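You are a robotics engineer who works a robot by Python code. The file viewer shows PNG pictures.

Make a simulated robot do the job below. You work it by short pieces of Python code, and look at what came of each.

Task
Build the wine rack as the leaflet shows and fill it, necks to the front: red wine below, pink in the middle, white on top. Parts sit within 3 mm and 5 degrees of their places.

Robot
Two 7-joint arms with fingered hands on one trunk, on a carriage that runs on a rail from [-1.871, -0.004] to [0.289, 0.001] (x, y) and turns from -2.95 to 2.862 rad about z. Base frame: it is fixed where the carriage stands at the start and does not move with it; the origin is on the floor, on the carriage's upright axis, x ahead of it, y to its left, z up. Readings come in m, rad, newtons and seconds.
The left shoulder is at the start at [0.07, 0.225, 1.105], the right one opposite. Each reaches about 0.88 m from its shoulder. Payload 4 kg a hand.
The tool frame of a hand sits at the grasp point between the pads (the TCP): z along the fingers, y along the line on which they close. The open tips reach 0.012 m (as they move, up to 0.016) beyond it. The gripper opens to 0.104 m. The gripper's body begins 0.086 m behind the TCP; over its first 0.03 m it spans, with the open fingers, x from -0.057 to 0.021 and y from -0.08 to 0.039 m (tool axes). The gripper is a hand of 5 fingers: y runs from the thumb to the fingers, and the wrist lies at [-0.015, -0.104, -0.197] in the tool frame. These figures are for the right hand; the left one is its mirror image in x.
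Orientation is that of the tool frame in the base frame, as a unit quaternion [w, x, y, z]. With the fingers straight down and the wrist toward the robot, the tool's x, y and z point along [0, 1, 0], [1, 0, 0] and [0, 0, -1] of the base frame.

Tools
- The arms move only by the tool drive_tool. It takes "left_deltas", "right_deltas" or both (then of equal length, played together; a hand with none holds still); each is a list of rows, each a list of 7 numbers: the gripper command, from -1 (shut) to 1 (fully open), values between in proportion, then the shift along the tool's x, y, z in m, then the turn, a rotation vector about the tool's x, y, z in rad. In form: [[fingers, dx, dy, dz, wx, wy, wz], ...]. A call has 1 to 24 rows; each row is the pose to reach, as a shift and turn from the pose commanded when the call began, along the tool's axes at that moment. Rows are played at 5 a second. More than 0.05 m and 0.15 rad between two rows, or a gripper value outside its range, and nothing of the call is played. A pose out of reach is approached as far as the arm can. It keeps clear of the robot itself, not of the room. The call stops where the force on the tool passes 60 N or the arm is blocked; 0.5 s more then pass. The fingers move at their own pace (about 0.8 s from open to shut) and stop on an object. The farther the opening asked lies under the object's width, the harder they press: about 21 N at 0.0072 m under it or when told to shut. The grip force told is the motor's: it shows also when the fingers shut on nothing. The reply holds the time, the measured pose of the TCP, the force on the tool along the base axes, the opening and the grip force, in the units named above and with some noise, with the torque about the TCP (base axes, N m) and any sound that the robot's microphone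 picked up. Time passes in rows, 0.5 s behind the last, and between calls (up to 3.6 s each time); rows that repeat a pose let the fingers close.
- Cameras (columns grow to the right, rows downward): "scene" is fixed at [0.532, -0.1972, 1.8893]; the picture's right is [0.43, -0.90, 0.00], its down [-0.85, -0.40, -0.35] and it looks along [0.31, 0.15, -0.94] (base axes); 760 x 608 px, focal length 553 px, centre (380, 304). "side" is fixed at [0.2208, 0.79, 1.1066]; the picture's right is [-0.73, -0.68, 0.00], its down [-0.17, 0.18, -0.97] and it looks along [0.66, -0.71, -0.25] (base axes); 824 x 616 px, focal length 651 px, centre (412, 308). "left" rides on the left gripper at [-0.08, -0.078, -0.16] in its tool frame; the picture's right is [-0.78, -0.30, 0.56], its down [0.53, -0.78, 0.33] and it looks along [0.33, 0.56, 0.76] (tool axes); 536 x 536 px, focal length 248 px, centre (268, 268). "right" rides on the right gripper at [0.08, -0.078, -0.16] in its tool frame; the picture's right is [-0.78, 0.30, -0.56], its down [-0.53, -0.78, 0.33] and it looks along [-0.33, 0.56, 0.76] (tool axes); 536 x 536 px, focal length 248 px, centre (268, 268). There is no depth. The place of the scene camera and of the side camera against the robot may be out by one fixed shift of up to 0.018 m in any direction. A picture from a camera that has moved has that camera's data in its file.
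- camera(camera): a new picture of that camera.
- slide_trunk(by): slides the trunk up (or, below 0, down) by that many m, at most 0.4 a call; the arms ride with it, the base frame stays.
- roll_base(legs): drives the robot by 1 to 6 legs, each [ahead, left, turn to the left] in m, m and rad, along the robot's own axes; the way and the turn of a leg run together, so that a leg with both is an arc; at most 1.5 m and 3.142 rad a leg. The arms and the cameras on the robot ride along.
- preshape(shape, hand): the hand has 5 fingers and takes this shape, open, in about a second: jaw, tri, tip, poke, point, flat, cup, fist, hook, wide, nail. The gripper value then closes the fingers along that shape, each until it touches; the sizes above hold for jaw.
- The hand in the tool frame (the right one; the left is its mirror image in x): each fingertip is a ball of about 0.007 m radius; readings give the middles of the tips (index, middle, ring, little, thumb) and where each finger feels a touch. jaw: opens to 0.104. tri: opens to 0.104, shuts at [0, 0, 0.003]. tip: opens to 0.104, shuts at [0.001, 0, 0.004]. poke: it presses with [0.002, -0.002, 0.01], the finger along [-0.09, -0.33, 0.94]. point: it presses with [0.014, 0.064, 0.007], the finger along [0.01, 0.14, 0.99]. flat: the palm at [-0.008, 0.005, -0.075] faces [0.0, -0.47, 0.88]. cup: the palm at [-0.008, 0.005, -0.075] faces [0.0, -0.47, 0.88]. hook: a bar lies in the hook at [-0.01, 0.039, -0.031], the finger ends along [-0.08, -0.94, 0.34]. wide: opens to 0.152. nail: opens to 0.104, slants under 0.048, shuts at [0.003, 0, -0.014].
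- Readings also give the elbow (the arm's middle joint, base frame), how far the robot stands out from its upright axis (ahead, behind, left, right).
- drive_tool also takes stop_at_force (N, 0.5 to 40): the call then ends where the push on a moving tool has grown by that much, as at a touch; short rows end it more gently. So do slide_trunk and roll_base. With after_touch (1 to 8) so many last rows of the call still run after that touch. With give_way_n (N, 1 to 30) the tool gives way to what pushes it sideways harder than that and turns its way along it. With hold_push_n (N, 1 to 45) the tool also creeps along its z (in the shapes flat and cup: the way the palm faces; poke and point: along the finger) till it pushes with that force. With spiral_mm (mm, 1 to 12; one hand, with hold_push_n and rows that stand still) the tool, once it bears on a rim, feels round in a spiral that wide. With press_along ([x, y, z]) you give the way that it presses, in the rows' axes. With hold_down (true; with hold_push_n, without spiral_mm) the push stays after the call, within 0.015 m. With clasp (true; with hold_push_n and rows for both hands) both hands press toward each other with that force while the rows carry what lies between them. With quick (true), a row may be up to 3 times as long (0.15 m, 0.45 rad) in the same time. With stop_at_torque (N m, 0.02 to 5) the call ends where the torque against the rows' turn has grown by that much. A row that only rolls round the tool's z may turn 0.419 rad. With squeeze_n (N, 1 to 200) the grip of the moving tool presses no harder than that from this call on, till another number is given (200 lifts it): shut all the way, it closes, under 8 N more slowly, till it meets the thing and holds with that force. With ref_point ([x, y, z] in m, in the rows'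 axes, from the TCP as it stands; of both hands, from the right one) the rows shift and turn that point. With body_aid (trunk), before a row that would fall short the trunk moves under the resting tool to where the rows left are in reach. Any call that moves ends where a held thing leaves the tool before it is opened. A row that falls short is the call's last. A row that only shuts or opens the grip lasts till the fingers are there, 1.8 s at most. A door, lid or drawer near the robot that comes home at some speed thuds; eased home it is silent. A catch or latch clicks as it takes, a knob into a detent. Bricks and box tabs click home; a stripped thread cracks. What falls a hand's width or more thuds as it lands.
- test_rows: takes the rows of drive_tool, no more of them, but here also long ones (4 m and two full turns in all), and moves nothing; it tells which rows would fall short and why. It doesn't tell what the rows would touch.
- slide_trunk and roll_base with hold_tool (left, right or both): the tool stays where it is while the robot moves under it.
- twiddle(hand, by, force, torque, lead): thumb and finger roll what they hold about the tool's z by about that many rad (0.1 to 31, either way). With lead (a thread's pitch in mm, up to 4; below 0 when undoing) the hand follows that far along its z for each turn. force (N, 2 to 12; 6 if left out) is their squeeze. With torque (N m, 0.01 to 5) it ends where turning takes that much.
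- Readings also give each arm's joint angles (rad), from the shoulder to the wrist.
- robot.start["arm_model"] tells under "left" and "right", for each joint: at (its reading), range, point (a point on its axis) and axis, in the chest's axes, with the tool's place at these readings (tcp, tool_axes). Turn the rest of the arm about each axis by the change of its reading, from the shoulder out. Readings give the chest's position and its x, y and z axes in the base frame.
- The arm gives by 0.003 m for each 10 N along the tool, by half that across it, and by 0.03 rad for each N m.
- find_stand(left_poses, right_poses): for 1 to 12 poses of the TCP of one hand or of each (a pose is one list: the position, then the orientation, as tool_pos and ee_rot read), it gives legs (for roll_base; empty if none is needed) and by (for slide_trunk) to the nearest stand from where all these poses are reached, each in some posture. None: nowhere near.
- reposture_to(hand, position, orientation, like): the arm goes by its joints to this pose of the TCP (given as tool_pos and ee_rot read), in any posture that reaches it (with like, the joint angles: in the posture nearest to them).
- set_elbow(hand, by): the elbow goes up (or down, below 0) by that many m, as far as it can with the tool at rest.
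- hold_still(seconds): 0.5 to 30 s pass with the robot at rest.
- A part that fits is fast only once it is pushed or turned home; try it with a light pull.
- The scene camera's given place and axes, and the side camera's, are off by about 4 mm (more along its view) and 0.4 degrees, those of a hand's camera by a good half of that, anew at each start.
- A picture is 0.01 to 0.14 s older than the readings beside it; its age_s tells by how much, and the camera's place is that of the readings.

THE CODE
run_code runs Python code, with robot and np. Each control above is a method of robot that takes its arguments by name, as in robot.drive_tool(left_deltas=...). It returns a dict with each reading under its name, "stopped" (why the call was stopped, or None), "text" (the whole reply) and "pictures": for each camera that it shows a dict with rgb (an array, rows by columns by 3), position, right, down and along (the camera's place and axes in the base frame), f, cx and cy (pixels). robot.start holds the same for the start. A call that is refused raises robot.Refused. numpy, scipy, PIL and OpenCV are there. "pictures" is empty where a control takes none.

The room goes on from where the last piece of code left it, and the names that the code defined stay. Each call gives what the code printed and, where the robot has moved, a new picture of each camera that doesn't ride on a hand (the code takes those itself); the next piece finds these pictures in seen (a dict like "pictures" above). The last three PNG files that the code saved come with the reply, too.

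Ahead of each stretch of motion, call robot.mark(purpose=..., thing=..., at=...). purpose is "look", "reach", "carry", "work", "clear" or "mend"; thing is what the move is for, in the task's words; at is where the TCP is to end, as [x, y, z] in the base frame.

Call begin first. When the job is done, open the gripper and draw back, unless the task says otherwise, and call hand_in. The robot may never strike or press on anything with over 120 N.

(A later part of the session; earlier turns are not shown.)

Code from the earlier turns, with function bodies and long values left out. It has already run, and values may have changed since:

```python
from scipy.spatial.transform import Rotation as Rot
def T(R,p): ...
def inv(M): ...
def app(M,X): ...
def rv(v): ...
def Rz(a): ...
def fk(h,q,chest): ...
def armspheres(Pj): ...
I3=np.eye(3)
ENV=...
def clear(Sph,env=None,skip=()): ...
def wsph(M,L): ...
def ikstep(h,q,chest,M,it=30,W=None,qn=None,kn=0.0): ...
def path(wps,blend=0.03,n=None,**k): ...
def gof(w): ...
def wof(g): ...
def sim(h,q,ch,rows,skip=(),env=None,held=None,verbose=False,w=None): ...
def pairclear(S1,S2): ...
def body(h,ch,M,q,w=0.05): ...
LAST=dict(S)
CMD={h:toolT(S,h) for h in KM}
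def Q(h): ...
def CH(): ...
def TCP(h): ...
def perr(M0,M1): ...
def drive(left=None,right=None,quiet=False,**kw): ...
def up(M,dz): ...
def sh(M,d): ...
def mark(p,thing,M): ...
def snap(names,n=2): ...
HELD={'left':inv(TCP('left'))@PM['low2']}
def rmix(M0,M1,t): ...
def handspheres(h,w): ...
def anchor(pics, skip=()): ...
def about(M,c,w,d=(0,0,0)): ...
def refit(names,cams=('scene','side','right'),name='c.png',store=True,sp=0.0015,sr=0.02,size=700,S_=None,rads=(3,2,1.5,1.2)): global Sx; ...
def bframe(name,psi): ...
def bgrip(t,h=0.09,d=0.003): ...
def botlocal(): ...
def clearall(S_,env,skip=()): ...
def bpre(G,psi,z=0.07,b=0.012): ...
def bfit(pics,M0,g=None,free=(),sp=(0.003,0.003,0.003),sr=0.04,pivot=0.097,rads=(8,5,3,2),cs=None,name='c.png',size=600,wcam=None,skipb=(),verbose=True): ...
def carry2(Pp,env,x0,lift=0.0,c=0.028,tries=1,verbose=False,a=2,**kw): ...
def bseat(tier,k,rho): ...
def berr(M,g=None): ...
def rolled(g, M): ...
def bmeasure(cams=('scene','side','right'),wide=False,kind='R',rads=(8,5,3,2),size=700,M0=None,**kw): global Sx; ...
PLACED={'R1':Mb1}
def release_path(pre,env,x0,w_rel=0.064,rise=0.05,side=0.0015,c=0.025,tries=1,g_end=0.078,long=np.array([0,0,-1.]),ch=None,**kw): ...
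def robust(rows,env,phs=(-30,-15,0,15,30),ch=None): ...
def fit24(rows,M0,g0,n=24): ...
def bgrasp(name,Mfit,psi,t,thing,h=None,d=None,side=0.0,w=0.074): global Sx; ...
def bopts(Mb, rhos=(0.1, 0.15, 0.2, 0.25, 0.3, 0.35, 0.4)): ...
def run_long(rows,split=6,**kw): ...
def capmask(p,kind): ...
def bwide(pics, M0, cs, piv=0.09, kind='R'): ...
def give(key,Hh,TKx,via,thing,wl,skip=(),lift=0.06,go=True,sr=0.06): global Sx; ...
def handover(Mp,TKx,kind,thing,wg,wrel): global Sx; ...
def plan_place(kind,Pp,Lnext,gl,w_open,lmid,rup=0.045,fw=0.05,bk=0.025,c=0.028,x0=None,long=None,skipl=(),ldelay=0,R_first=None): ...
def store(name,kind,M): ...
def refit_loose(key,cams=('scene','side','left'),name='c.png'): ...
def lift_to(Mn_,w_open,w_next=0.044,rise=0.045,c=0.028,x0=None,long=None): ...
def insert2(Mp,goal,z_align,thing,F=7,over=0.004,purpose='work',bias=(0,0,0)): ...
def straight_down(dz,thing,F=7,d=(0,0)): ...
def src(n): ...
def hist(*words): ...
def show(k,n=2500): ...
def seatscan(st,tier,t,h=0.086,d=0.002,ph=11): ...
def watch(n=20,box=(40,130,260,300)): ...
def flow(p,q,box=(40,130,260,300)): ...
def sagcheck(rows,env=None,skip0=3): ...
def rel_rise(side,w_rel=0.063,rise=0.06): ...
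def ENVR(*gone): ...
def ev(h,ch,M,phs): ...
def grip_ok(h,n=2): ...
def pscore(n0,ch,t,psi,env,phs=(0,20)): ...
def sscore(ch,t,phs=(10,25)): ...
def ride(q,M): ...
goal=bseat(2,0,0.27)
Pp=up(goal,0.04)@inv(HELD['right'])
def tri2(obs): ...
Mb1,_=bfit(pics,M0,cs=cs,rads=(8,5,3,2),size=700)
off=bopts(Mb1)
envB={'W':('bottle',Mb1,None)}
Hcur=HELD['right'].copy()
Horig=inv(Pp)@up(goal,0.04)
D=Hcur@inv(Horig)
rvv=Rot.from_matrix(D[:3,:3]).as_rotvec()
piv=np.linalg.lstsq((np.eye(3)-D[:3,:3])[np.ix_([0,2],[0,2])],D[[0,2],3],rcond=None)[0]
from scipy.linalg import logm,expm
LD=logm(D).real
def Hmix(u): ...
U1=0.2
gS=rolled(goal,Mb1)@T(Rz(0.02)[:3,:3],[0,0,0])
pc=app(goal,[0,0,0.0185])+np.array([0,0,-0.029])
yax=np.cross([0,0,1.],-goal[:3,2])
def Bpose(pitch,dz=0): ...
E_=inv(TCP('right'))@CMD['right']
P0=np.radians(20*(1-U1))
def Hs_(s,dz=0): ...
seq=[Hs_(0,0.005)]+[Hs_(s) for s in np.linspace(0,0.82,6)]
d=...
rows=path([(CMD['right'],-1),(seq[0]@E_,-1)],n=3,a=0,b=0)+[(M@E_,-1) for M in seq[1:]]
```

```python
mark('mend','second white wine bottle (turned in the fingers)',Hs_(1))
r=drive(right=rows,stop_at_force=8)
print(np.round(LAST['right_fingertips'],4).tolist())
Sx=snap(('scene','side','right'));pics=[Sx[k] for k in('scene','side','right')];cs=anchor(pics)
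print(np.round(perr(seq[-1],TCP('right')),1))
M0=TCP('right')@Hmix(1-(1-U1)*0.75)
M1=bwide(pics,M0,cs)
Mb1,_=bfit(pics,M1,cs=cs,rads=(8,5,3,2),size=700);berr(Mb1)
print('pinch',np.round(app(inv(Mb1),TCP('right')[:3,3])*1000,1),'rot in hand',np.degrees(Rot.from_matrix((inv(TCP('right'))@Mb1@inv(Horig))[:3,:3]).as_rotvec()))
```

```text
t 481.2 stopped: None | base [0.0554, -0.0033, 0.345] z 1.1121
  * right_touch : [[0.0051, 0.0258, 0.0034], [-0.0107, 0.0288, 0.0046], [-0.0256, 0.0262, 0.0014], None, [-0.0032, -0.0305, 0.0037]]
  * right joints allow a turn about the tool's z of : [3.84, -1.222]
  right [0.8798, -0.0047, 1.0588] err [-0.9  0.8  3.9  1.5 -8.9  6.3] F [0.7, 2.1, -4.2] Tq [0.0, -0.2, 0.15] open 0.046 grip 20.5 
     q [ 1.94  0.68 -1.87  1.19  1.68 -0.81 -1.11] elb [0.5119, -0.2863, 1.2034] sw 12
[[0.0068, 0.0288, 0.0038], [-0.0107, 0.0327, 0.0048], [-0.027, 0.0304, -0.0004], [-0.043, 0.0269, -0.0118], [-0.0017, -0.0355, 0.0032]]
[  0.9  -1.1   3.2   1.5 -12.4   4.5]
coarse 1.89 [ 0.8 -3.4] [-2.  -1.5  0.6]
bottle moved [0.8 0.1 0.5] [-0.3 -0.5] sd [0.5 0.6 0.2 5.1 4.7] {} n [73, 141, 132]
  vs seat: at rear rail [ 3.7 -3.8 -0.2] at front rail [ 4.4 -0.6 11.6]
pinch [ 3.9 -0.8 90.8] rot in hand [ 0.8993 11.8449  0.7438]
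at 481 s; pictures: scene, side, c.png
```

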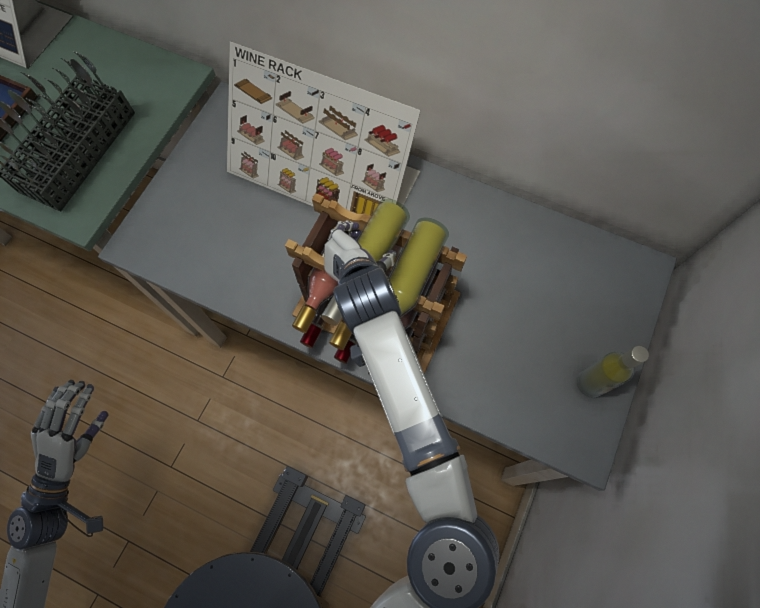

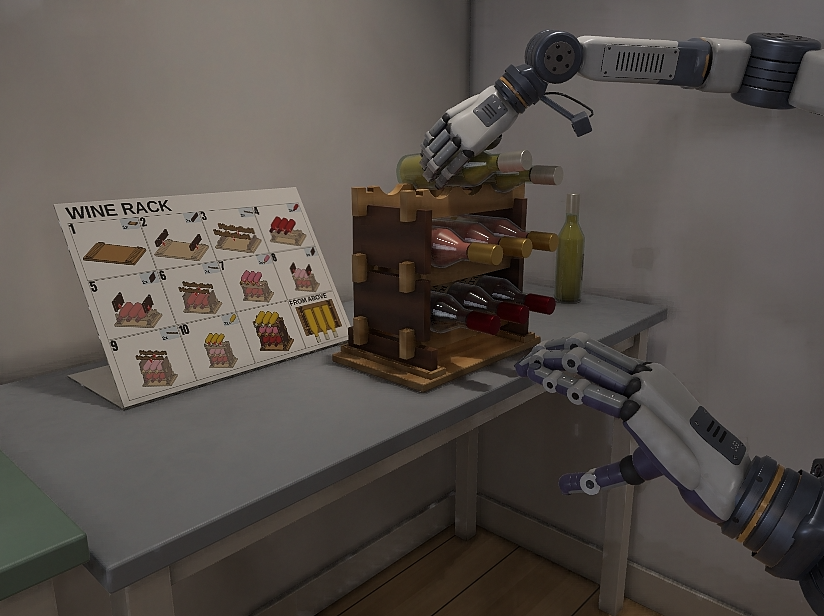

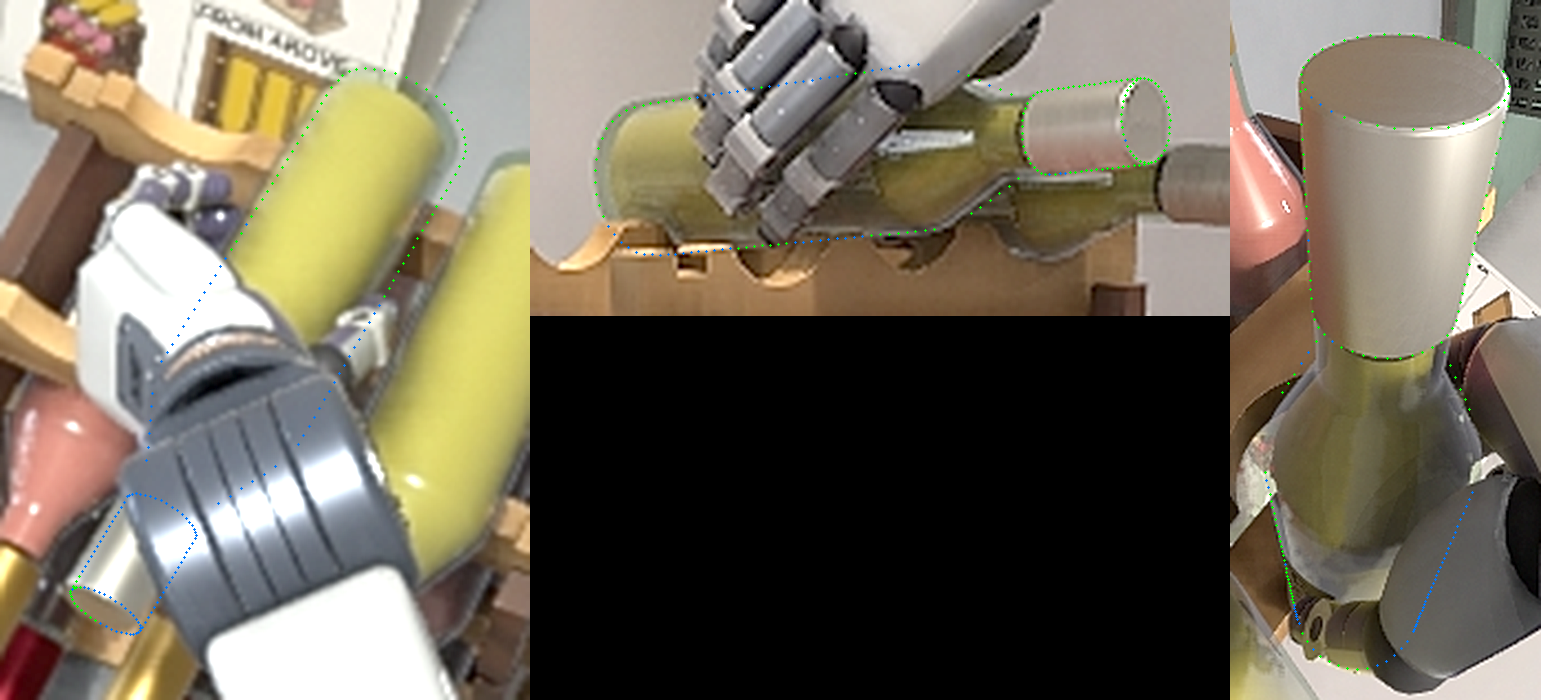

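```python
_=refit(('r2B','r2F','t1L','t1R'),S_=Sx,store=False,name=None)
Hnow=inv(TCP('right'))@Mb1;pit=np.arcsin(Mb1[2,2]);print(np.degrees(pit))
Hfin=expm(-LD*pit/np.radians(20)/np.cos(0.27))@Hnow
gS=rolled(goal,TCP('right')@Hfin)
Mf=gS@inv(Hfin);print(np.round(perr(TCP('right'),Mf),1))
d=clearall(wsph(Mf@T(I3,[0,off,0]),handspheres('right',0.052)),ENVR());print('f %.1f th %.1f rest %.1f'%(d[:40].min()*1000,d[40:50].min()*1000,d[50:].min()*1000),np.arcsin(-Mf[2,1]))
```

```text
fit: [(340, 0.2), (789, 0.26), (327, 0.15)]
  obj 0 rail moved [ 0.  -2.5  0.5  3.2 -3.2  1. ] sd [0.4 0.4 0.3 2.3 9.5 2.8]
  obj 1 rail moved [-0.2 -2.4  0.7  2.1 -0.4 -1.7] sd [0.3 0.3 0.2 1.8 4.9 2. ]
  obj 2 tall moved [ 0.3 -1.6  0.3 12.  -0.9 -2. ] sd [0.3 0.3 0.3 7.2 5.4 3.9]
  obj 3 tall moved [ -0.6  -0.7  -0.   21.8  -1.9 -10.8] sd [ 0.5  0.4  0.9  7.7 11.4  6.6]
  pic shifts [[0.1, 0.2, -0.5, 0.0, 0.0, 0.0], [-0.6, 0.2, 0.4, -0.1, 0.1, 0.1], [-0.6, 0.3, -0.3, 2.5, 3.1, -0.2]]
r2B vs stored [ 2.5  0.5 -0.   0.2  0.1 -0.2] vs nominal [ 2.   1.1  0.7  0.9  0.2 -0.1]
r2F vs stored [ 2.4  0.7  0.2  0.  -0.1 -0.1] vs nominal [ 2.1  1.3  0.9  0.4  0.1 -0.1]
t1L vs stored [ 0.2  0.3  1.6  0.7 -0.1  0.1] vs nominal [-1.   0.8  1.1  0.8 -0.1  0.1]
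t1R vs stored [-0.6 -0.   0.7  1.2 -0.6  0.1] vs nominal [-1.1  0.5 -0.   1.4 -0.3  0.3]
6.77746187277547
[ -2.2   0.7  -7.1   0.   -4.2 -12.1]
f 3.0 th 3.0 rest 42.8 0.29190396325120904
at 481 s; pictures: none, as the robot has not moved
```

```python
Mf2=about(sh(Mf,np.array([-0.0008,0.0007,0])),Mf[:3,3],(0,0,0.005));E_=inv(TCP('right'))@CMD['right']
rows=path([(CMD['right'],-1),(up(Mf2,0.002)@E_,-1)],n=3,a=0,b=0)+[(up(Mf2,-0.0025)@E_,-1)]
mark('mend','second white wine bottle (turned in the fingers)',Mf2)
r=drive(right=rows,stop_at_force=7)
print(np.round(LAST['right_fingertips'],4).tolist())
Sx=snap(('scene','side','right'));pics=[Sx[k] for k in('scene','side','right')];cs=anchor(pics)
print(np.round(perr(Mf2,TCP('right')),1))
M0=TCP('right')@Hfin
M1=bwide(pics,M0,cs)
Mb1,_=bfit(pics,M1,cs=cs,rads=(8,5,3,2),size=700);berr(Mb1)
print('pinch',np.round(app(inv(Mb1),TCP('right')[:3,3])*1000,1),'rot in hand',np.degrees(Rot.from_matrix((inv(TCP('right'))@Mb1@inv(Horig))[:3,:3]).as_rotvec()))
_=refit(('r2B','r2F','t1L','t1R'),S_=Sx,store=False,name=None)
```

```text
t 482.5 stopped: None | base [0.0554, -0.0033, 0.345] z 1.1121
  * right_touch : [[0.005, 0.0245, 0.0034], [-0.0122, 0.0277, 0.0022], [-0.0257, 0.0247, 0.0015], None, [-0.0016, -0.0297, 0.0032]]
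  * right joints allow a turn about the tool's z of : [4.014, -1.396]
  right [0.8758, -0.0043, 1.0518] err [-1.9 -0.1  6.5 -0.9 -4.3  3.5] F [1.0, 0.5, 1.7] Tq [0.01, -0.23, 0.11] open 0.0461 grip 21.0 
     q [ 1.93  0.69 -1.88  1.22  1.65 -0.8  -1.08] elb [0.5108, -0.2876, 1.2054] sw 12
[[0.0065, 0.0294, 0.0037], [-0.0107, 0.0327, 0.0048], [-0.0277, 0.0295, -0.0002], [-0.043, 0.0269, -0.0118], [-0.0008, -0.0347, 0.0027]]
[-1.  -1.   0.1 -2.3  4.6 -2.8]
coarse 2.05 [ 1.4 -0.2] [-2.6 -0.   0.1]
bottle moved [0.  0.1 0.5] [-0.4 -0.2] sd [0.7 0.6 0.2 5.  5.8] {} n [67, 141, 126]
  vs seat: at rear rail [ 0.4 -1.6 -0.3] at front rail [0.4 0.2 0.4]
pinch [ 3.6  0.2 91.4] rot in hand [1.2274 5.3295 1.1675]
fit: [(352, 0.21), (779, 0.27), (389, 0.15)]
  obj 0 rail moved [ 0.8 -1.  -1.9 21.   9.   6.6] sd [ 0.4  0.3  0.3  2.5 11.2  2.5]
  obj 1 rail moved [-0.3 -0.3  0.4  0.2 -1.6 -1.7] sd [0.2 0.3 0.2 1.5 4.6 1.5]
  obj 2 tall moved [ 0.3 -0.3  0.2 -5.5  0.9 -0.3] sd [0.3 0.3 0.3 7.5 4.1 3.9]
  obj 3 tall moved [-0.5  0.1 -0.1 -1.5 -1.6 -2.7] sd [ 0.5  0.4  0.9  7.2 12.   5.8]
  pic shifts [[0.2, -0.1, -0.6, 0.0, 0.0, -0.0], [-0.7, 0.3, 0.5, -0.1, 0.1, 0.1], [-0.9, 0.6, -1.5, -0.2, 3.9, 0.4]]
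r2B vs stored [ 1.  -2.  -0.7 -0.5  0.4 -1.2] vs nominal [ 0.5 -1.4 -0.   0.2  0.5 -1.1]
r2F vs stored [ 0.3  0.4  0.3  0.1 -0.1 -0. ] vs nominal [0.  1.  0.9 0.5 0.1 0. ]
t1L vs stored [ 0.3  0.2  0.3 -0.3 -0.  -0.1] vs nominal [-0.9  0.7 -0.1 -0.2  0.  -0.1]
t1R vs stored [-0.5 -0.1 -0.1 -0.1 -0.2  0.1] vs nominal [-0.9  0.4 -0.8  0.   0.1  0.3]
at 483 s; pictures: scene, side, c.png
```

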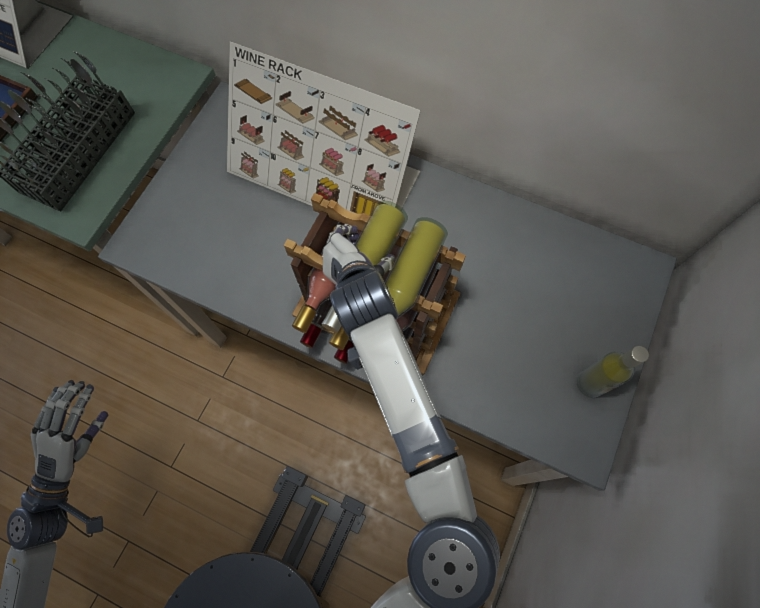

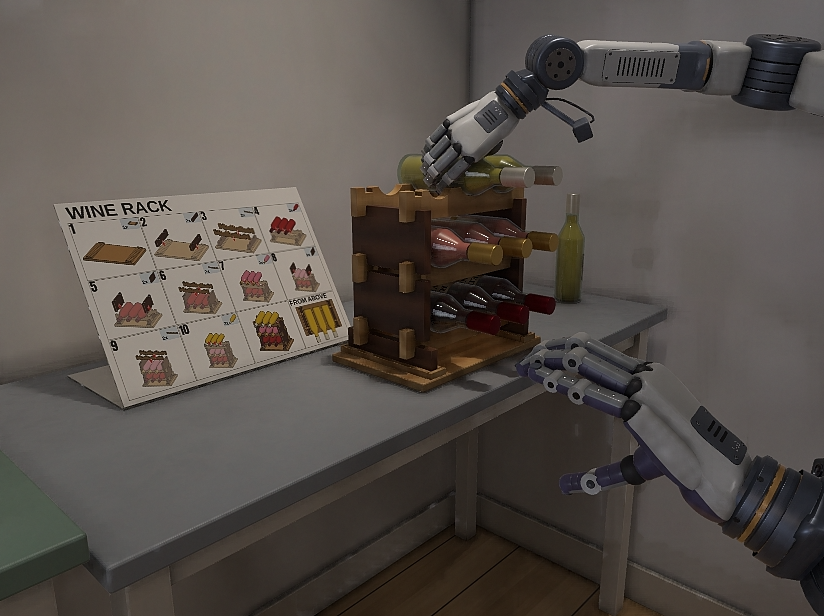

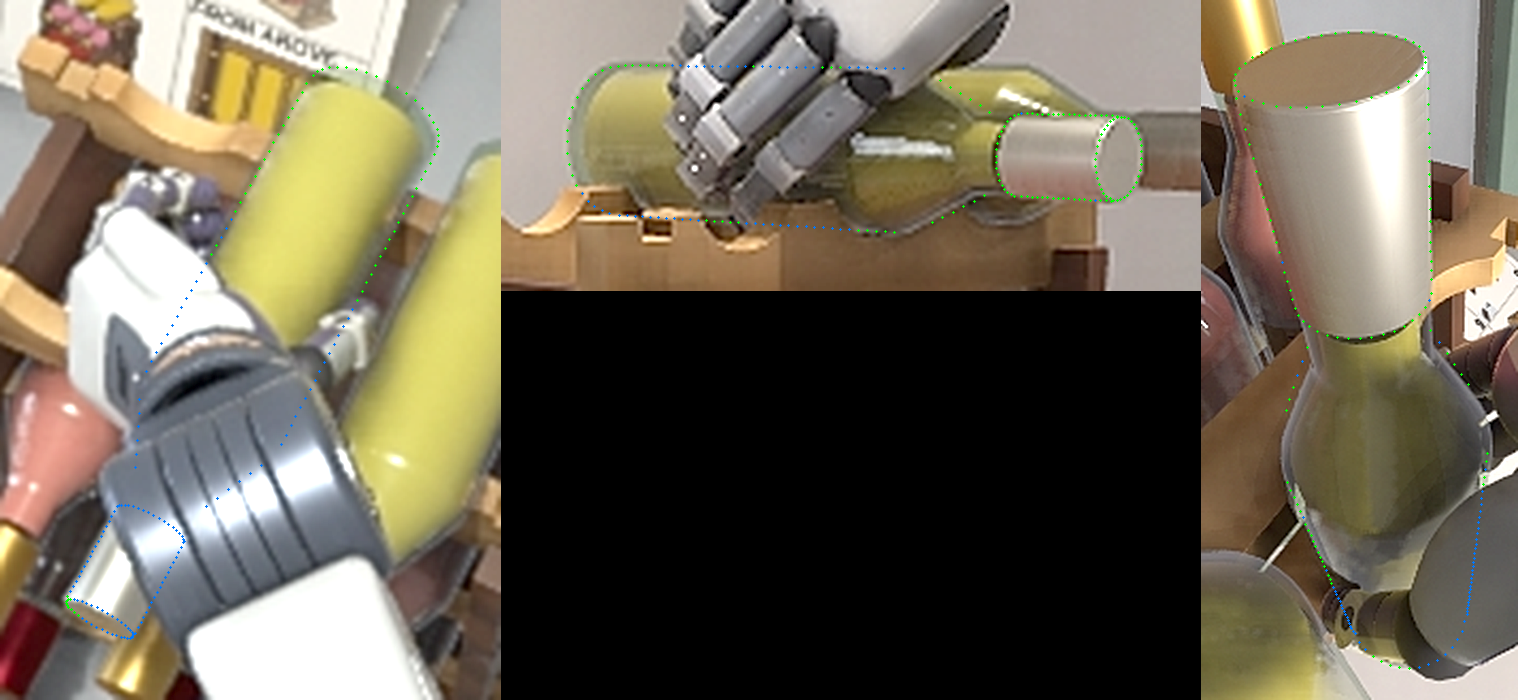

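```python
Mseat=bseat(2,0,0.27);PLACED['W3']=Mseat;ENV['W3']=('bottle',Mseat,None)
HB=0.083;DB=0.0;TB=0.76
psi=0.25;G=bframe('W2',psi)@bgrip(TB,HB,DB);pre=bpre(G,psi,0.08);env=ENVR()
ra,rb,o=release_path(pre,env,[-0.005,0.137,0.109,0.062,-0.146,0.138,-0.03,0.001,-0.004,0.024,0.007],w_rel=0.063,side=0.001,g_end=0.078,c=0.03,tries=2)
print(len(rb),[int(clearall(a[1][69:],env).min()*1000) for a in o]);robust(rb,env)
print([clear(a[1][:69],env)[1:] for a in o])
og=sim('right',o[-1][0],CH(),path([(pre,gof(0.078)),(G,gof(0.074))],n=5),skip=('W2',))
print(np.round([np.r_[M[:3,3],a[0]] for (M,g),a in zip(ra+rb,o)],2))
for (M,g) in (ra+rb)[1:6]:
    Hs=wsph(M,handspheres('right',wof(g)));print([(n,round(clear(Hs,{n:ENV[n]})[0]*1000,1),clear(Hs,{n:ENV[n]})[2]) for n in('W1','W3','r2F','r2B')])
```

```text
opt cost 1.584 minclear 0.011 [ 0.011  0.138  0.142  0.109 -0.187  0.159 -0.009 -0.005  0.001  0.028  0.009]
right n 27 err 0.0000 lim 0.64 | hand 0.000 W3 s0 r2 | arm 0.085 wallR s4 r26 | q [ 1.62  1.23 -1.88  1.03  0.8  -0.72  2.25] elb [ 0.43 -0.44  1.11]
hand clear per row [0, 0, 0, 6, 15, 21, 29, 36, 46, 51, 60, 79, 103, 121, 143, 162, 145, 120, 95, 69, 46, 28, 24, 19, 18, 14, 12]
25 [106, 106, 119, 144, 156, 163, 169, 175, 176, 163, 150, 139, 129, 120, 112, 107, 102, 98, 96, 94, 93, 92, 90, 89, 86, 85, 85]
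robust ['-30: 0.093 W1 r0', '-15: 0.089 wallR r24', '0: 0.083 wallR r24', '15: 0.086 wallR r24', '30: 0.098 wallR r24']
[('r2F', 4), ('r2F', 4), ('W3', 0), ('W3', 0), ('W3', 0), ('W3', 0), ('W3', 0), ('W1', 40), ('W1', 40), ('W1', 0), ('W1', 0), ('W1', 0), ('W1', 0), ('r2B', 0), ('r2B', 40), ('r2B', 40), ('W2', 40), ('W2', 40), ('W2', 30), ('W2', 30), ('W2', 20), ('W2', 20), ('W2', 10), ('W2', 4), ('W2', 40), ('W2', 10), ('W2', 40)]
right n 5 err 0.0000 lim 0.58 | hand 0.047 wallR s15 r0 | arm 0.088 wallR s4 r0 | q [ 1.43  1.11 -1.91  0.85  0.76 -0.56  2.43] elb [ 0.45 -0.41  1.08]
[[ 0.88 -0.    1.05  1.93  0.69 -1.88  1.22  1.65 -0.8  -1.07]
 [ 0.88 -0.    1.05  1.93  0.69 -1.88  1.22  1.65 -0.8  -1.07]
 [ 0.87 -0.    1.07  1.96  0.69 -1.88  1.23  1.65 -0.82 -1.06]
 [ 0.86 -0.    1.09  2.01  0.69 -1.87  1.25  1.66 -0.87 -1.04]
 [ 0.86 -0.01  1.11  2.03  0.71 -1.86  1.25  1.65 -0.85 -0.92]
 [ 0.87 -0.02  1.12  2.04  0.74 -1.86  1.25  1.63 -0.81 -0.79]
 [ 0.88 -0.04  1.13  2.05  0.78 -1.87  1.25  1.61 -0.78 -0.67]
 [ 0.88 -0.06  1.13  2.06  0.82 -1.87  1.25  1.58 -0.75 -0.54]
 [ 0.89 -0.09  1.14  2.06  0.86 -1.88  1.25  1.54 -0.72 -0.41]
 [ 0.9  -0.11  1.14  2.07  0.9  -1.89  1.25  1.5  -0.69 -0.28]
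 [ 0.91 -0.14  1.14  2.07  0.95 -1.9   1.24  1.45 -0.66 -0.15]
 [ 0.91 -0.18  1.14  2.07  0.99 -1.91  1.23  1.41 -0.64 -0.02]
 [ 0.92 -0.21  1.13  2.07  1.03 -1.92  1.22  1.36 -0.62  0.12]
 [ 0.93 -0.24  1.13  2.06  1.06 -1.92  1.19  1.3  -0.6   0.25]
 [ 0.93 -0.27  1.12  2.04  1.09 -1.93  1.17  1.25 -0.59  0.4 ]
 [ 0.94 -0.31  1.11  2.02  1.12 -1.93  1.14  1.2  -0.57  0.54]
 [ 0.94 -0.34  1.1   2.    1.14 -1.93  1.1   1.15 -0.57  0.69]
 [ 0.95 -0.36  1.09  1.97  1.16 -1.93  1.07  1.09 -0.56  0.85]
 [ 0.95 -0.39  1.07  1.94  1.17 -1.92  1.04  1.04 -0.56  1.01]
 [ 0.95 -0.41  1.05  1.9   1.18 -1.92  1.01  0.99 -0.57  1.18]
 [ 0.95 -0.44  1.04  1.86  1.19 -1.91  0.98  0.95 -0.58  1.34]
 [ 0.94 -0.45  1.02  1.81  1.2  -1.9   0.97  0.91 -0.6   1.52]
 [ 0.94 -0.47  1.    1.77  1.2  -1.9   0.97  0.88 -0.62  1.7 ]
 [ 0.93 -0.48  0.97  1.72  1.21 -1.89  0.97  0.85 -0.65  1.88]
 [ 0.93 -0.48  0.95  1.67  1.22 -1.89  1.    0.82 -0.69  2.07]
 [ 0.92 -0.48  0.93  1.64  1.23 -1.88  1.02  0.8  -0.71  2.2 ]
 [ 0.92 -0.48  0.92  1.62  1.23 -1.88  1.03  0.8  -0.72  2.25]]
[('W1', 1.2, 40), ('W3', 2.3, 8), ('r2F', 1.0, 4), ('r2B', 39.4, 20)]
[('W1', 6.8, 40), ('W3', 0.4, 0), ('r2F', 9.6, 2), ('r2B', 51.4, 20)]
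[('W1', 25.3, 40), ('W3', 6.5, 0), ('r2F', 29.6, 0), ('r2B', 73.9, 10)]
[('W1', 30.8, 40), ('W3', 15.6, 0), ('r2F', 51.0, 0), ('r2B', 83.0, 0)]
[('W1', 30.9, 40), ('W3', 21.5, 0), ('r2F', 66.6, 0), ('r2B', 85.1, 0)]
at 483 s; pictures: none, as the robot has not moved
```

```python
rb0=list(rb)
for sy in([0.002,0.003,0.002,0.001],[0.003,0.004,0.003,0.001]):
    rb=[(M@T(I3,[0,sy[i] if i<4 else 0,0]),g) for i,(M,g) in enumerate(rb0)];prev=ra[-1][0];s=[]
    for (M,g) in rb[:3]:
        for u in(0.33,0.66,1):
            X=T(rmix(prev,M,u),prev[:3,3]*(1-u)+M[:3,3]*u);Hs=wsph(X,handspheres('right',wof(g)));d=clearall(Hs,{'W3':ENV['W3']})
            s.append((round(d[:40].min()*1000,1),round(d[40:50].min()*1000,1),round(clear(Hs,{'W1':ENV['W1']})[0]*1000,1)))
        prev=M
    print(np.array(s).tolist())
r2=fit24(rb,ra[-1][0],ra[-1][1]);print(len(r2),[np.round(perr(ra[-1][0],M)[:3],1).tolist() for M,g in r2[:3]],[np.round(perr(ra[-1][0],M)[:3],1).tolist() for M,g in rb[:3]])
```

```text
[[3.0, 2.3, 3.2], [2.5, 2.7, 5.5], [2.3, 3.5, 8.2], [2.4, 7.6, 13.4], [4.6, 13.1, 19.6], [8.7, 19.6, 26.6], [10.8, 25.7, 27.5], [13.2, 31.0, 29.2], [16.6, 36.5, 31.4]]
[[3.4, 2.0, 3.5], [3.2, 2.0, 6.0], [3.3, 2.5, 9.0], [3.4, 6.7, 14.1], [5.5, 12.2, 20.1], [9.5, 18.8, 27.1], [11.5, 24.9, 27.9], [13.8, 30.3, 29.6], [17.1, 35.7, 31.7]]
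24 [[-9.1, 5.2, 21.8], [-13.9, 1.8, 50.7], [-8.7, -11.0, 63.6]] [[-5.6, 4.2, 12.7], [-16.0, 7.2, 39.9], [-12.7, -1.4, 57.3]]
at 483 s; pictures: none, as the robot has not moved
```

```python
mark('clear','second white wine bottle',rb[3][0]);r=drive(right=ra);HELD.pop('right',None)
print(np.round(LAST['right_fingertips'],4).tolist())
assert LAST['right_opening']>0.059
mark('reach','third white wine bottle',G);r=run_long(rb);assert not r['stopped']
Sx=snap(['scene','side','right'])
M2,_=bfit([Sx['scene'],Sx['side'],Sx['right']],bframe('W2',psi),sp=(0.004,0.004,0.0015),sr=0.003,skipb=('W2',),rads=(8,6,4,2));print(M2[:3,3])
for kk,n,nm in((-1,'W1','d.png'),(0,'W3','e.png')):
    Mq,_=bfit([Sx['scene'],Sx['side']],PLACED[n],sp=(0.003,0.003,0.002),sr=0.01,skipb=(n,),rads=(4,3,2),name=nm);berr(Mq,bseat(2,kk,0.27))
_=refit(('r2B','r2F','t1L','t1R'),cams=('scene','side'),S_=Sx,store=False,name=None)
```

```text
t 483.5 stopped: None | base [0.0554, -0.0033, 0.345] z 1.1121
  * right_touch : [None, None, None, None, [0.0021, -0.0436, 0.0037]]
  * right joints allow a turn about the tool's z of : [4.014, -1.396]
  right [0.8745, -0.0025, 1.0532] err [-1.3  0.8  1.7 -1.6  0.5  3.6] F [1.3, 3.4, -1.1] Tq [0.0, 0.02, 0.03] open 0.0649 grip 0.1 
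     q [ 1.94  0.69 -1.88  1.22  1.65 -0.81 -1.07] elb [0.5092, -0.2906, 1.2056] sw 12
[[0.0054, 0.0393, 0.0043], [-0.0109, 0.0393, 0.004], [-0.0271, 0.0382, 0.0007], [-0.0428, 0.0409, -0.0117], [-0.0009, -0.0389, 0.0035]]
t 489.5 stopped: None | base [0.0554, -0.0033, 0.345] z 1.1124
  * right joints allow a turn about the tool's z of : [0.873, -0.873]
  right [0.9164, -0.4795, 0.924] err [ 0.2  0.6  2.8 -3.8 -4.2 -0.9] F [0.2, -0.2, -0.8] Tq [0.01, 0.04, 0.01] open 0.0758 grip 0.1 
     q [ 1.6   1.24 -1.84  1.04  0.78 -0.74  2.26] elb [0.4292, -0.44, 1.1114] sw 13
bottle moved [-0.   0.1 -0.4] [-0.  0.] sd [0.5 0.6 0.7 2.8 2.8] {} n [104, 191, 101]
[ 0.9277 -0.477   0.7579]
bottle moved [ 2.2 -0.6  0.5] [ 0.3 -0.4] sd [0.8 0.6 0.5 5.4 6.5] {} n [192, 125]
  vs seat: at rear rail [-0.5 -0.6 -2.6] at front rail [-0.5  0.1 -2.1]
bottle moved [ 1.8 -0.4  0.5] [-0.1 -0.5] sd [0.5 0.6 0.4 5.2 4.8] {} n [193, 160]
  vs seat: at rear rail [-0.5 -0.1 -2.4] at front rail [-0.5 -0.  -1.6]
fit: [(439, 0.17), (803, 0.25)]
  obj 0 rail moved [ 0.1 -0.9 -0.5  5.7 -1.   1.1] sd [ 0.5  0.4  0.7  6.8 11.1  3.8]
  obj 1 rail moved [-0.5 -0.4 -0.   2.2  6.1 -1.5] sd [ 0.3  0.4  0.3  2.8 10.4  2.2]
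  obj 2 tall moved [ 0.3 -0.4  0.  -5.8 -2.4 -1.6] sd [0.4 0.4 0.3 7.7 5.8 4. ]
  obj 3 tall moved [-0.6  0.  -0.1 -1.5 -0.7 -3.9] sd [ 0.5  0.4  0.9  7.2 11.6  5.7]
  pic shifts [[0.0, -0.1, -0.4, -0.0, 0.0, 0.1], [-0.5, 0.2, 0.3, 0.0, 0.0, 0.1]]
r2B vs stored [ 0.9 -0.5 -0.   0.1  0.1 -0.3] vs nominal [ 0.4  0.1  0.7  0.8  0.2 -0.3]
r2F vs stored [ 0.4 -0.   0.5 -0.3 -0.1 -0.1] vs nominal [ 0.2  0.6  1.2  0.1  0.1 -0.1]
t1L vs stored [ 0.3  0.   0.4 -0.3 -0.1  0.1] vs nominal [-1.   0.5 -0.1 -0.2 -0.1  0.1]
t1R vs stored [-0.6 -0.1 -0.  -0.1 -0.2  0. ] vs nominal [-1.1  0.5 -0.8  0.   0.1  0.2]
at 489 s; pictures: scene, side, c.png, d.png, e.png
```

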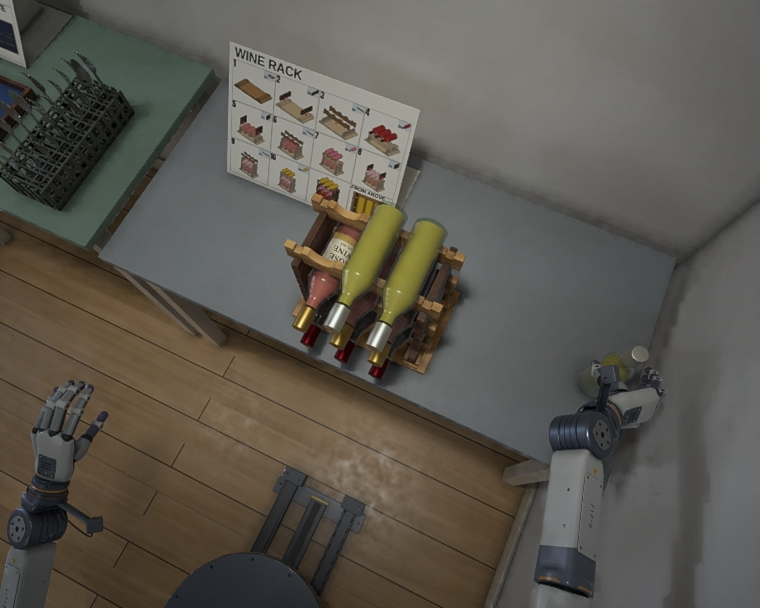

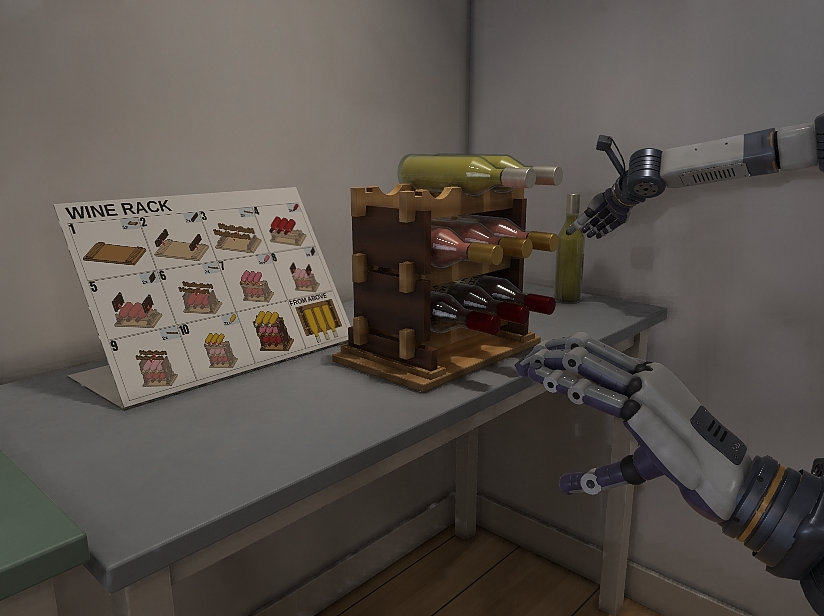

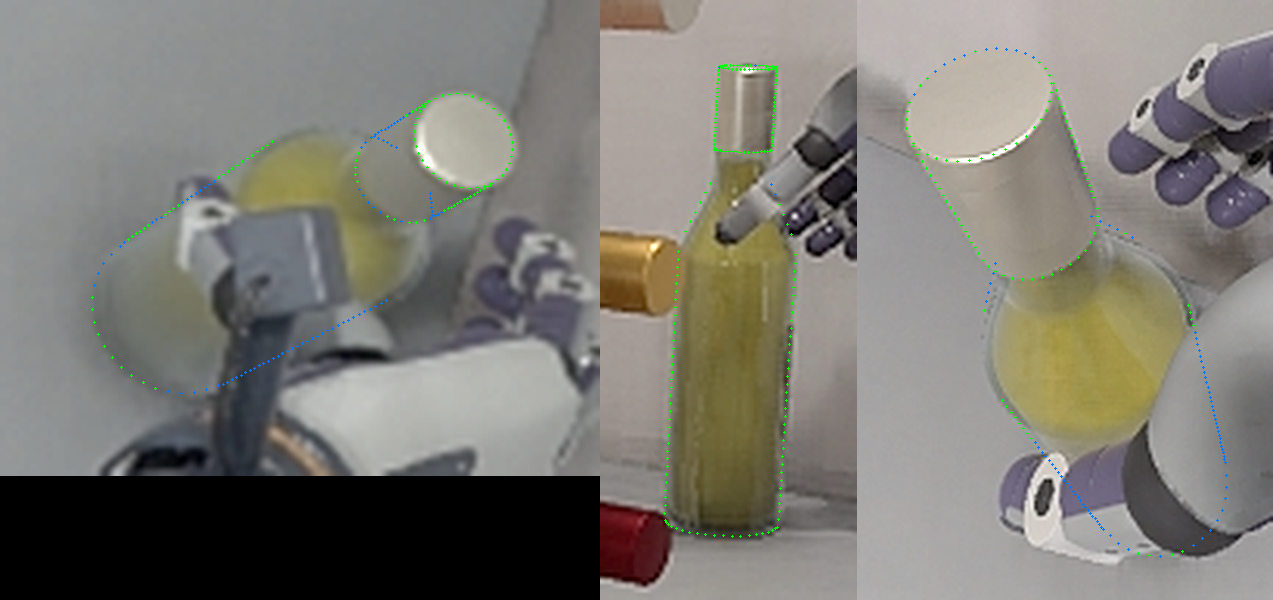

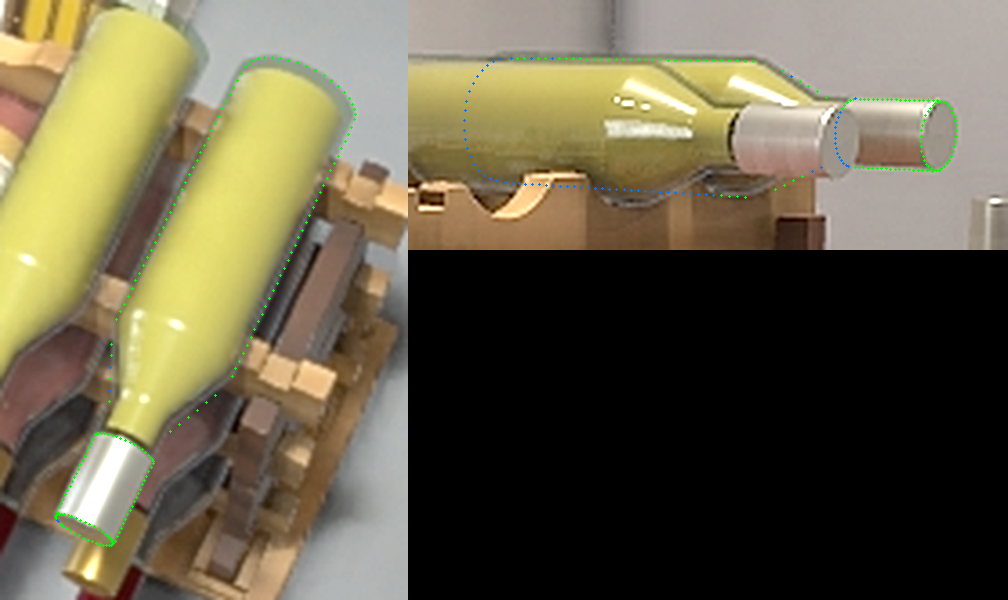

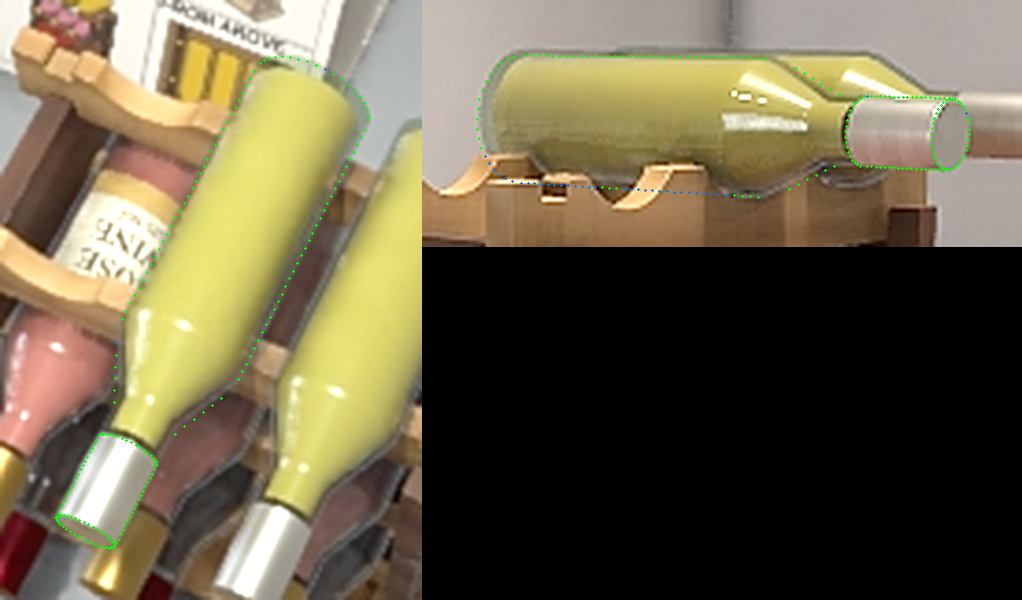

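```python
r=bgrasp('W2',M2,psi,TB,'third white wine bottle',h=HB,d=DB,side=-0.0005)
print(np.round(LAST['right_fingertips'],4).tolist(),'pinch',np.round(app(inv(HELD['right']),[0,0,0])*1000,1))
goal=bseat(2,1,0.28);Pp=up(goal,0.048)@inv(HELD['right'])
rc,oc=carry2(Pp,ENVR(),[0.0,-0.03,0.08,-0.005,0.05,0.29,-0.02,0.018,-0.006,0.04,-0.002],lift=0.04,c=0.048,tries=2);print(len(rc));robust(rc,ENVR())
print([(int(clear(a[1],ENVR(),('table',))[0]*1000),)+clear(a[1],ENVR(),('table',))[1:] for a in oc]);sagcheck(rc)
S=T(I3,[0,0,0.09])@T(rv(np.radians([0,-21,0])),[0,0,0])@T(I3,[0,0,-0.09]);Bs=wsph(HELD['right']@S,botlocal());print('if it pivots',[int(clear(wsph(M,Bs),ENVR())[0]*1000) for M,g in rc])
print('pair',min(pairclear(a[1],body('left',CH(),TCP('left'),Q('left'),0.104)) for a in oc))
print(np.round([np.r_[M[:3,3],a[0]] for (M,g),a in zip(rc,oc)],2))
```

```text
right n 5 err 0.0000 lim 0.59 | hand 0.047 wallR s15 r0 | arm 0.088 wallR s4 r0 | q [ 1.41  1.11 -1.88  0.85  0.75 -0.57  2.41] elb [ 0.45 -0.41  1.08]
t 492.9 stopped: None | base [0.0554, -0.0033, 0.345] z 1.1126
  * left_mean force : [-0.01, 0.16, -0.12]
  * right_mean force : [0.05, 0.28, -0.03]
  * right_touch : [[0.0052, 0.0312, 0.0032], [-0.0111, 0.0324, 0.0037], [-0.0259, 0.027, 0.0016], None, [-0.0006, -0.028, 0.0035]]
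  * right joints allow a turn about the tool's z of : [0.698, -0.524]
  right [0.9254, -0.477, 0.8408] err [-2.1 -0.1  1.5 -0.6 -3.8 -1.1] F [-0.5, -0.7, 0.6] Tq [-0.02, -0.02, 0.0] open 0.0509 grip 21.1 
     q [ 1.41  1.12 -1.87  0.87  0.74 -0.58  2.42] elb [0.4506, -0.4104, 1.0797] sw 22
off [-2.2 -0.5 -0.4  2.1 -0.8 -0.5] grip ok True
bottle moved [-0.4 -1.1  0.5] [-0.2  0.5] sd [0.6 1.1 0.3 9.2 5.8] {} n [113, 112]
[[0.006, 0.0346, 0.0042], [-0.0102, 0.0358, 0.0049], [-0.0284, 0.0314, -0.0004], [-0.0429, 0.0319, -0.0121], [0.0003, -0.0319, 0.0031]] pinch [-1.7  1.7 83.6]
opt cost 1.668 minclear 0.031 [ 0.113 -0.043  0.081 -0.01   0.107  0.288 -0.009  0.019  0.009  0.035  0.006]
right n 25 err 0.0000 lim 0.62 | hand 0.031 W3 s81 r23 | arm 0.100 wallR s4 r1 | q [ 1.93  0.4  -1.77  0.84  1.75 -1.   -1.12] elb [ 0.52 -0.19  1.22]
25
robust ['-30: 0.116 W1 r24', '-15: 0.104 wallR r1', '0: 0.097 wallR r1', '15: 0.099 wallR r1', '30: 0.109 wallR r1']
[(53, 'wallR', 15), (58, 'wallR', 15), (78, 'wallR', 25), (100, 'wallR', 25), (111, 'wallR', 92), (114, 'wallR', 92), (118, 'wallR', 92), (118, 'r2B', 75), (96, 'r2B', 75), (82, 'r2B', 75), (72, 'r2B', 73), (66, 'r2B', 72), (62, 'r2B', 70), (58, 'W1', 72), (53, 'W1', 71), (49, 'W1', 69), (46, 'W1', 80), (48, 'W1', 80), (56, 'W1', 80), (54, 'W3', 80), (46, 'W3', 80), (39, 'W3', 80), (34, 'W3', 81), (30, 'W3', 81), (31, 'W3', 81)]
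['[0, 0, 0] 0.031 W3 r23', '[0, -8, 0] 0.021 W3 r23', '[0, 6, 0] 0.028 W3 r24', '[5, 0, 0] 0.027 W3 r24', '[-5, 0, 0] 0.029 W3 r24']
if it pivots [8, 36, 62, 86, 110, 134, 158, 134, 112, 92, 73, 58, 45, 38, 33, 21, 19, 25, 34, 26, 20, 15, 9, 9, 8]
pair 0.39285819598300203
[[ 0.93 -0.48  0.85  1.44  1.13 -1.87  0.89  0.75 -0.6   2.39]
 [ 0.93 -0.47  0.88  1.51  1.16 -1.86  0.93  0.77 -0.64  2.3 ]
 [ 0.94 -0.45  0.91  1.57  1.14 -1.87  0.95  0.77 -0.65  2.15]
 [ 0.95 -0.43  0.93  1.62  1.13 -1.88  0.97  0.78 -0.65  2.01]
 [ 0.96 -0.4   0.96  1.68  1.11 -1.9   0.99  0.79 -0.65  1.86]
 [ 0.96 -0.38  0.98  1.74  1.1  -1.91  1.02  0.81 -0.65  1.71]
 [ 0.96 -0.35  1.    1.79  1.08 -1.92  1.05  0.85 -0.65  1.54]
 [ 0.96 -0.32  1.03  1.85  1.06 -1.93  1.08  0.9  -0.64  1.38]
 [ 0.96 -0.29  1.05  1.89  1.04 -1.94  1.09  0.96 -0.64  1.21]
 [ 0.96 -0.27  1.07  1.94  1.01 -1.94  1.1   1.04 -0.64  1.03]
 [ 0.95 -0.24  1.09  1.98  0.98 -1.94  1.11  1.12 -0.65  0.85]
 [ 0.95 -0.21  1.11  2.01  0.94 -1.94  1.1   1.22 -0.66  0.67]
 [ 0.94 -0.18  1.13  2.03  0.9  -1.93  1.09  1.31 -0.67  0.48]
 [ 0.94 -0.15  1.14  2.05  0.86 -1.91  1.07  1.4  -0.7   0.3 ]
 [ 0.93 -0.13  1.16  2.05  0.81 -1.88  1.05  1.48 -0.73  0.12]
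 [ 0.93 -0.1   1.17  2.06  0.76 -1.86  1.02  1.55 -0.76 -0.06]
 [ 0.92 -0.07  1.17  2.06  0.71 -1.83  0.99  1.61 -0.8  -0.22]
 [ 0.91 -0.05  1.18  2.05  0.66 -1.8   0.95  1.66 -0.84 -0.37]
 [ 0.9  -0.02  1.18  2.04  0.61 -1.78  0.92  1.7  -0.89 -0.52]
 [ 0.9  -0.    1.18  2.03  0.56 -1.77  0.89  1.73 -0.92 -0.66]
 [ 0.89  0.02  1.17  2.01  0.51 -1.76  0.86  1.75 -0.96 -0.79]
 [ 0.89  0.04  1.15  1.99  0.47 -1.75  0.84  1.76 -0.98 -0.91]
 [ 0.89  0.06  1.13  1.96  0.43 -1.76  0.84  1.76 -0.99 -1.02]
 [ 0.88  0.07  1.11  1.94  0.41 -1.77  0.84  1.75 -1.   -1.09]
 [ 0.88  0.07  1.11  1.93  0.4  -1.77  0.84  1.75 -1.   -1.12]]
at 493 s; pictures: scene, side, c.png
```

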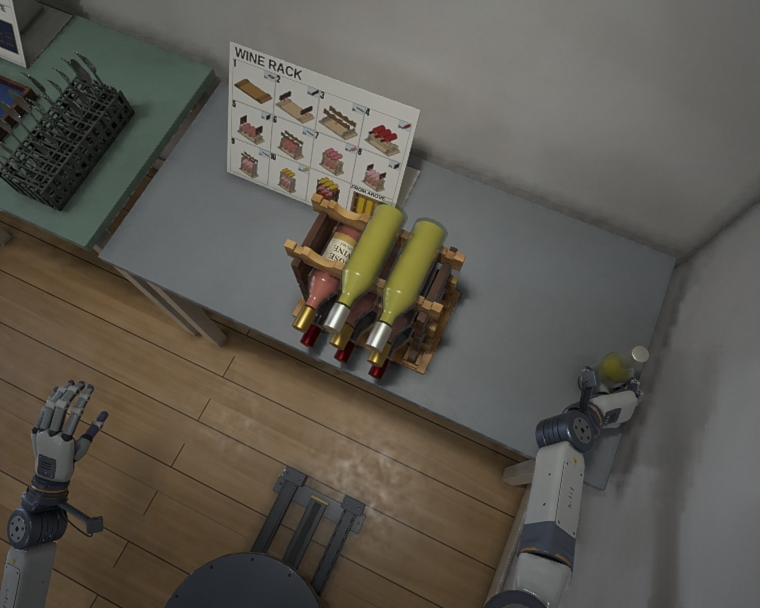

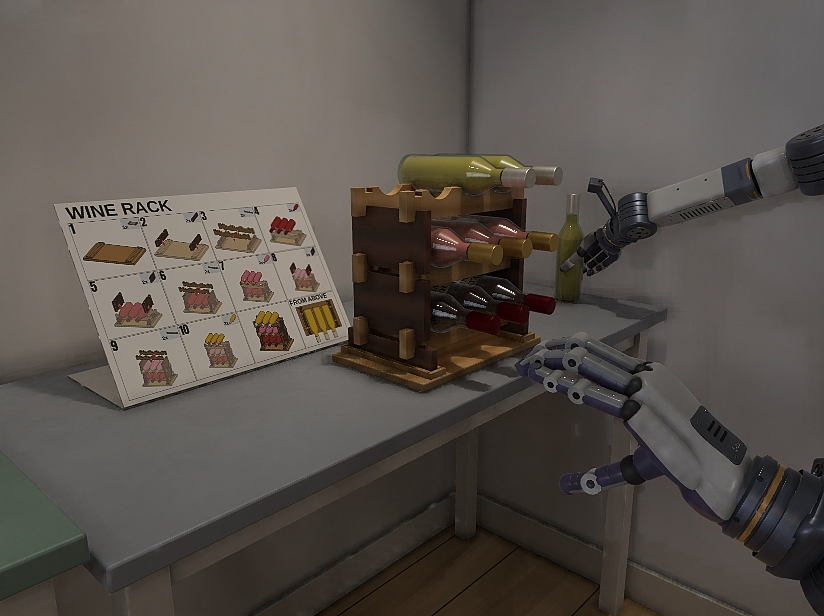

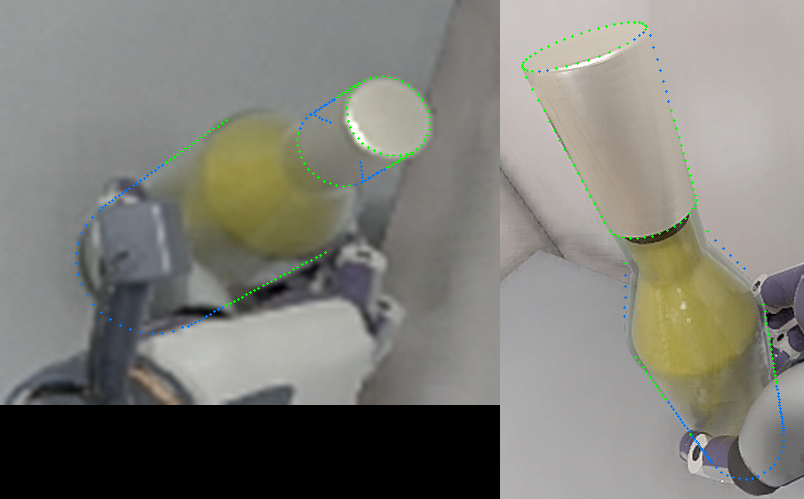

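```python
Horig=HELD['right'].copy()
mark('carry','third white wine bottle',goal@inv(HELD['right']))
r=run_long(rc)
print(np.round(LAST['right_fingertips'],4).tolist())
Mb1=bmeasure(wide=True,cams=('scene','side','right'));off=bopts(Mb1);print(off,'pinch',np.round(app(inv(HELD['right']),[0,0,0])*1000,1))
```

```text
t 498.9 stopped: None | base [0.0555, -0.0033, 0.345] z 1.1132
Traceback (most recent call last):
  File "code284", line 3, in <module>
    r=run_long(rc)
  File "code134", line 5, in run_long
    if r2 is not None and (np.linalg.norm(r2[0][0][:3,3]-M0[:3,3])<0.03): return drive(right=r2,**kw)
                                                                                 ~~~~~^^^^^^^^^^^^^^^
  File "code20", line 28, in drive
    if not quiet: report(r,tuple(rr))
                  ~~~~~~^^^^^^^^^^^^^
  File "code20", line 10, in report
    known=set(S.keys())
              ^^^^^^
AttributeError: 'numpy.ndarray' object has no attribute 'keys'
at 499 s; pictures: scene, side
```

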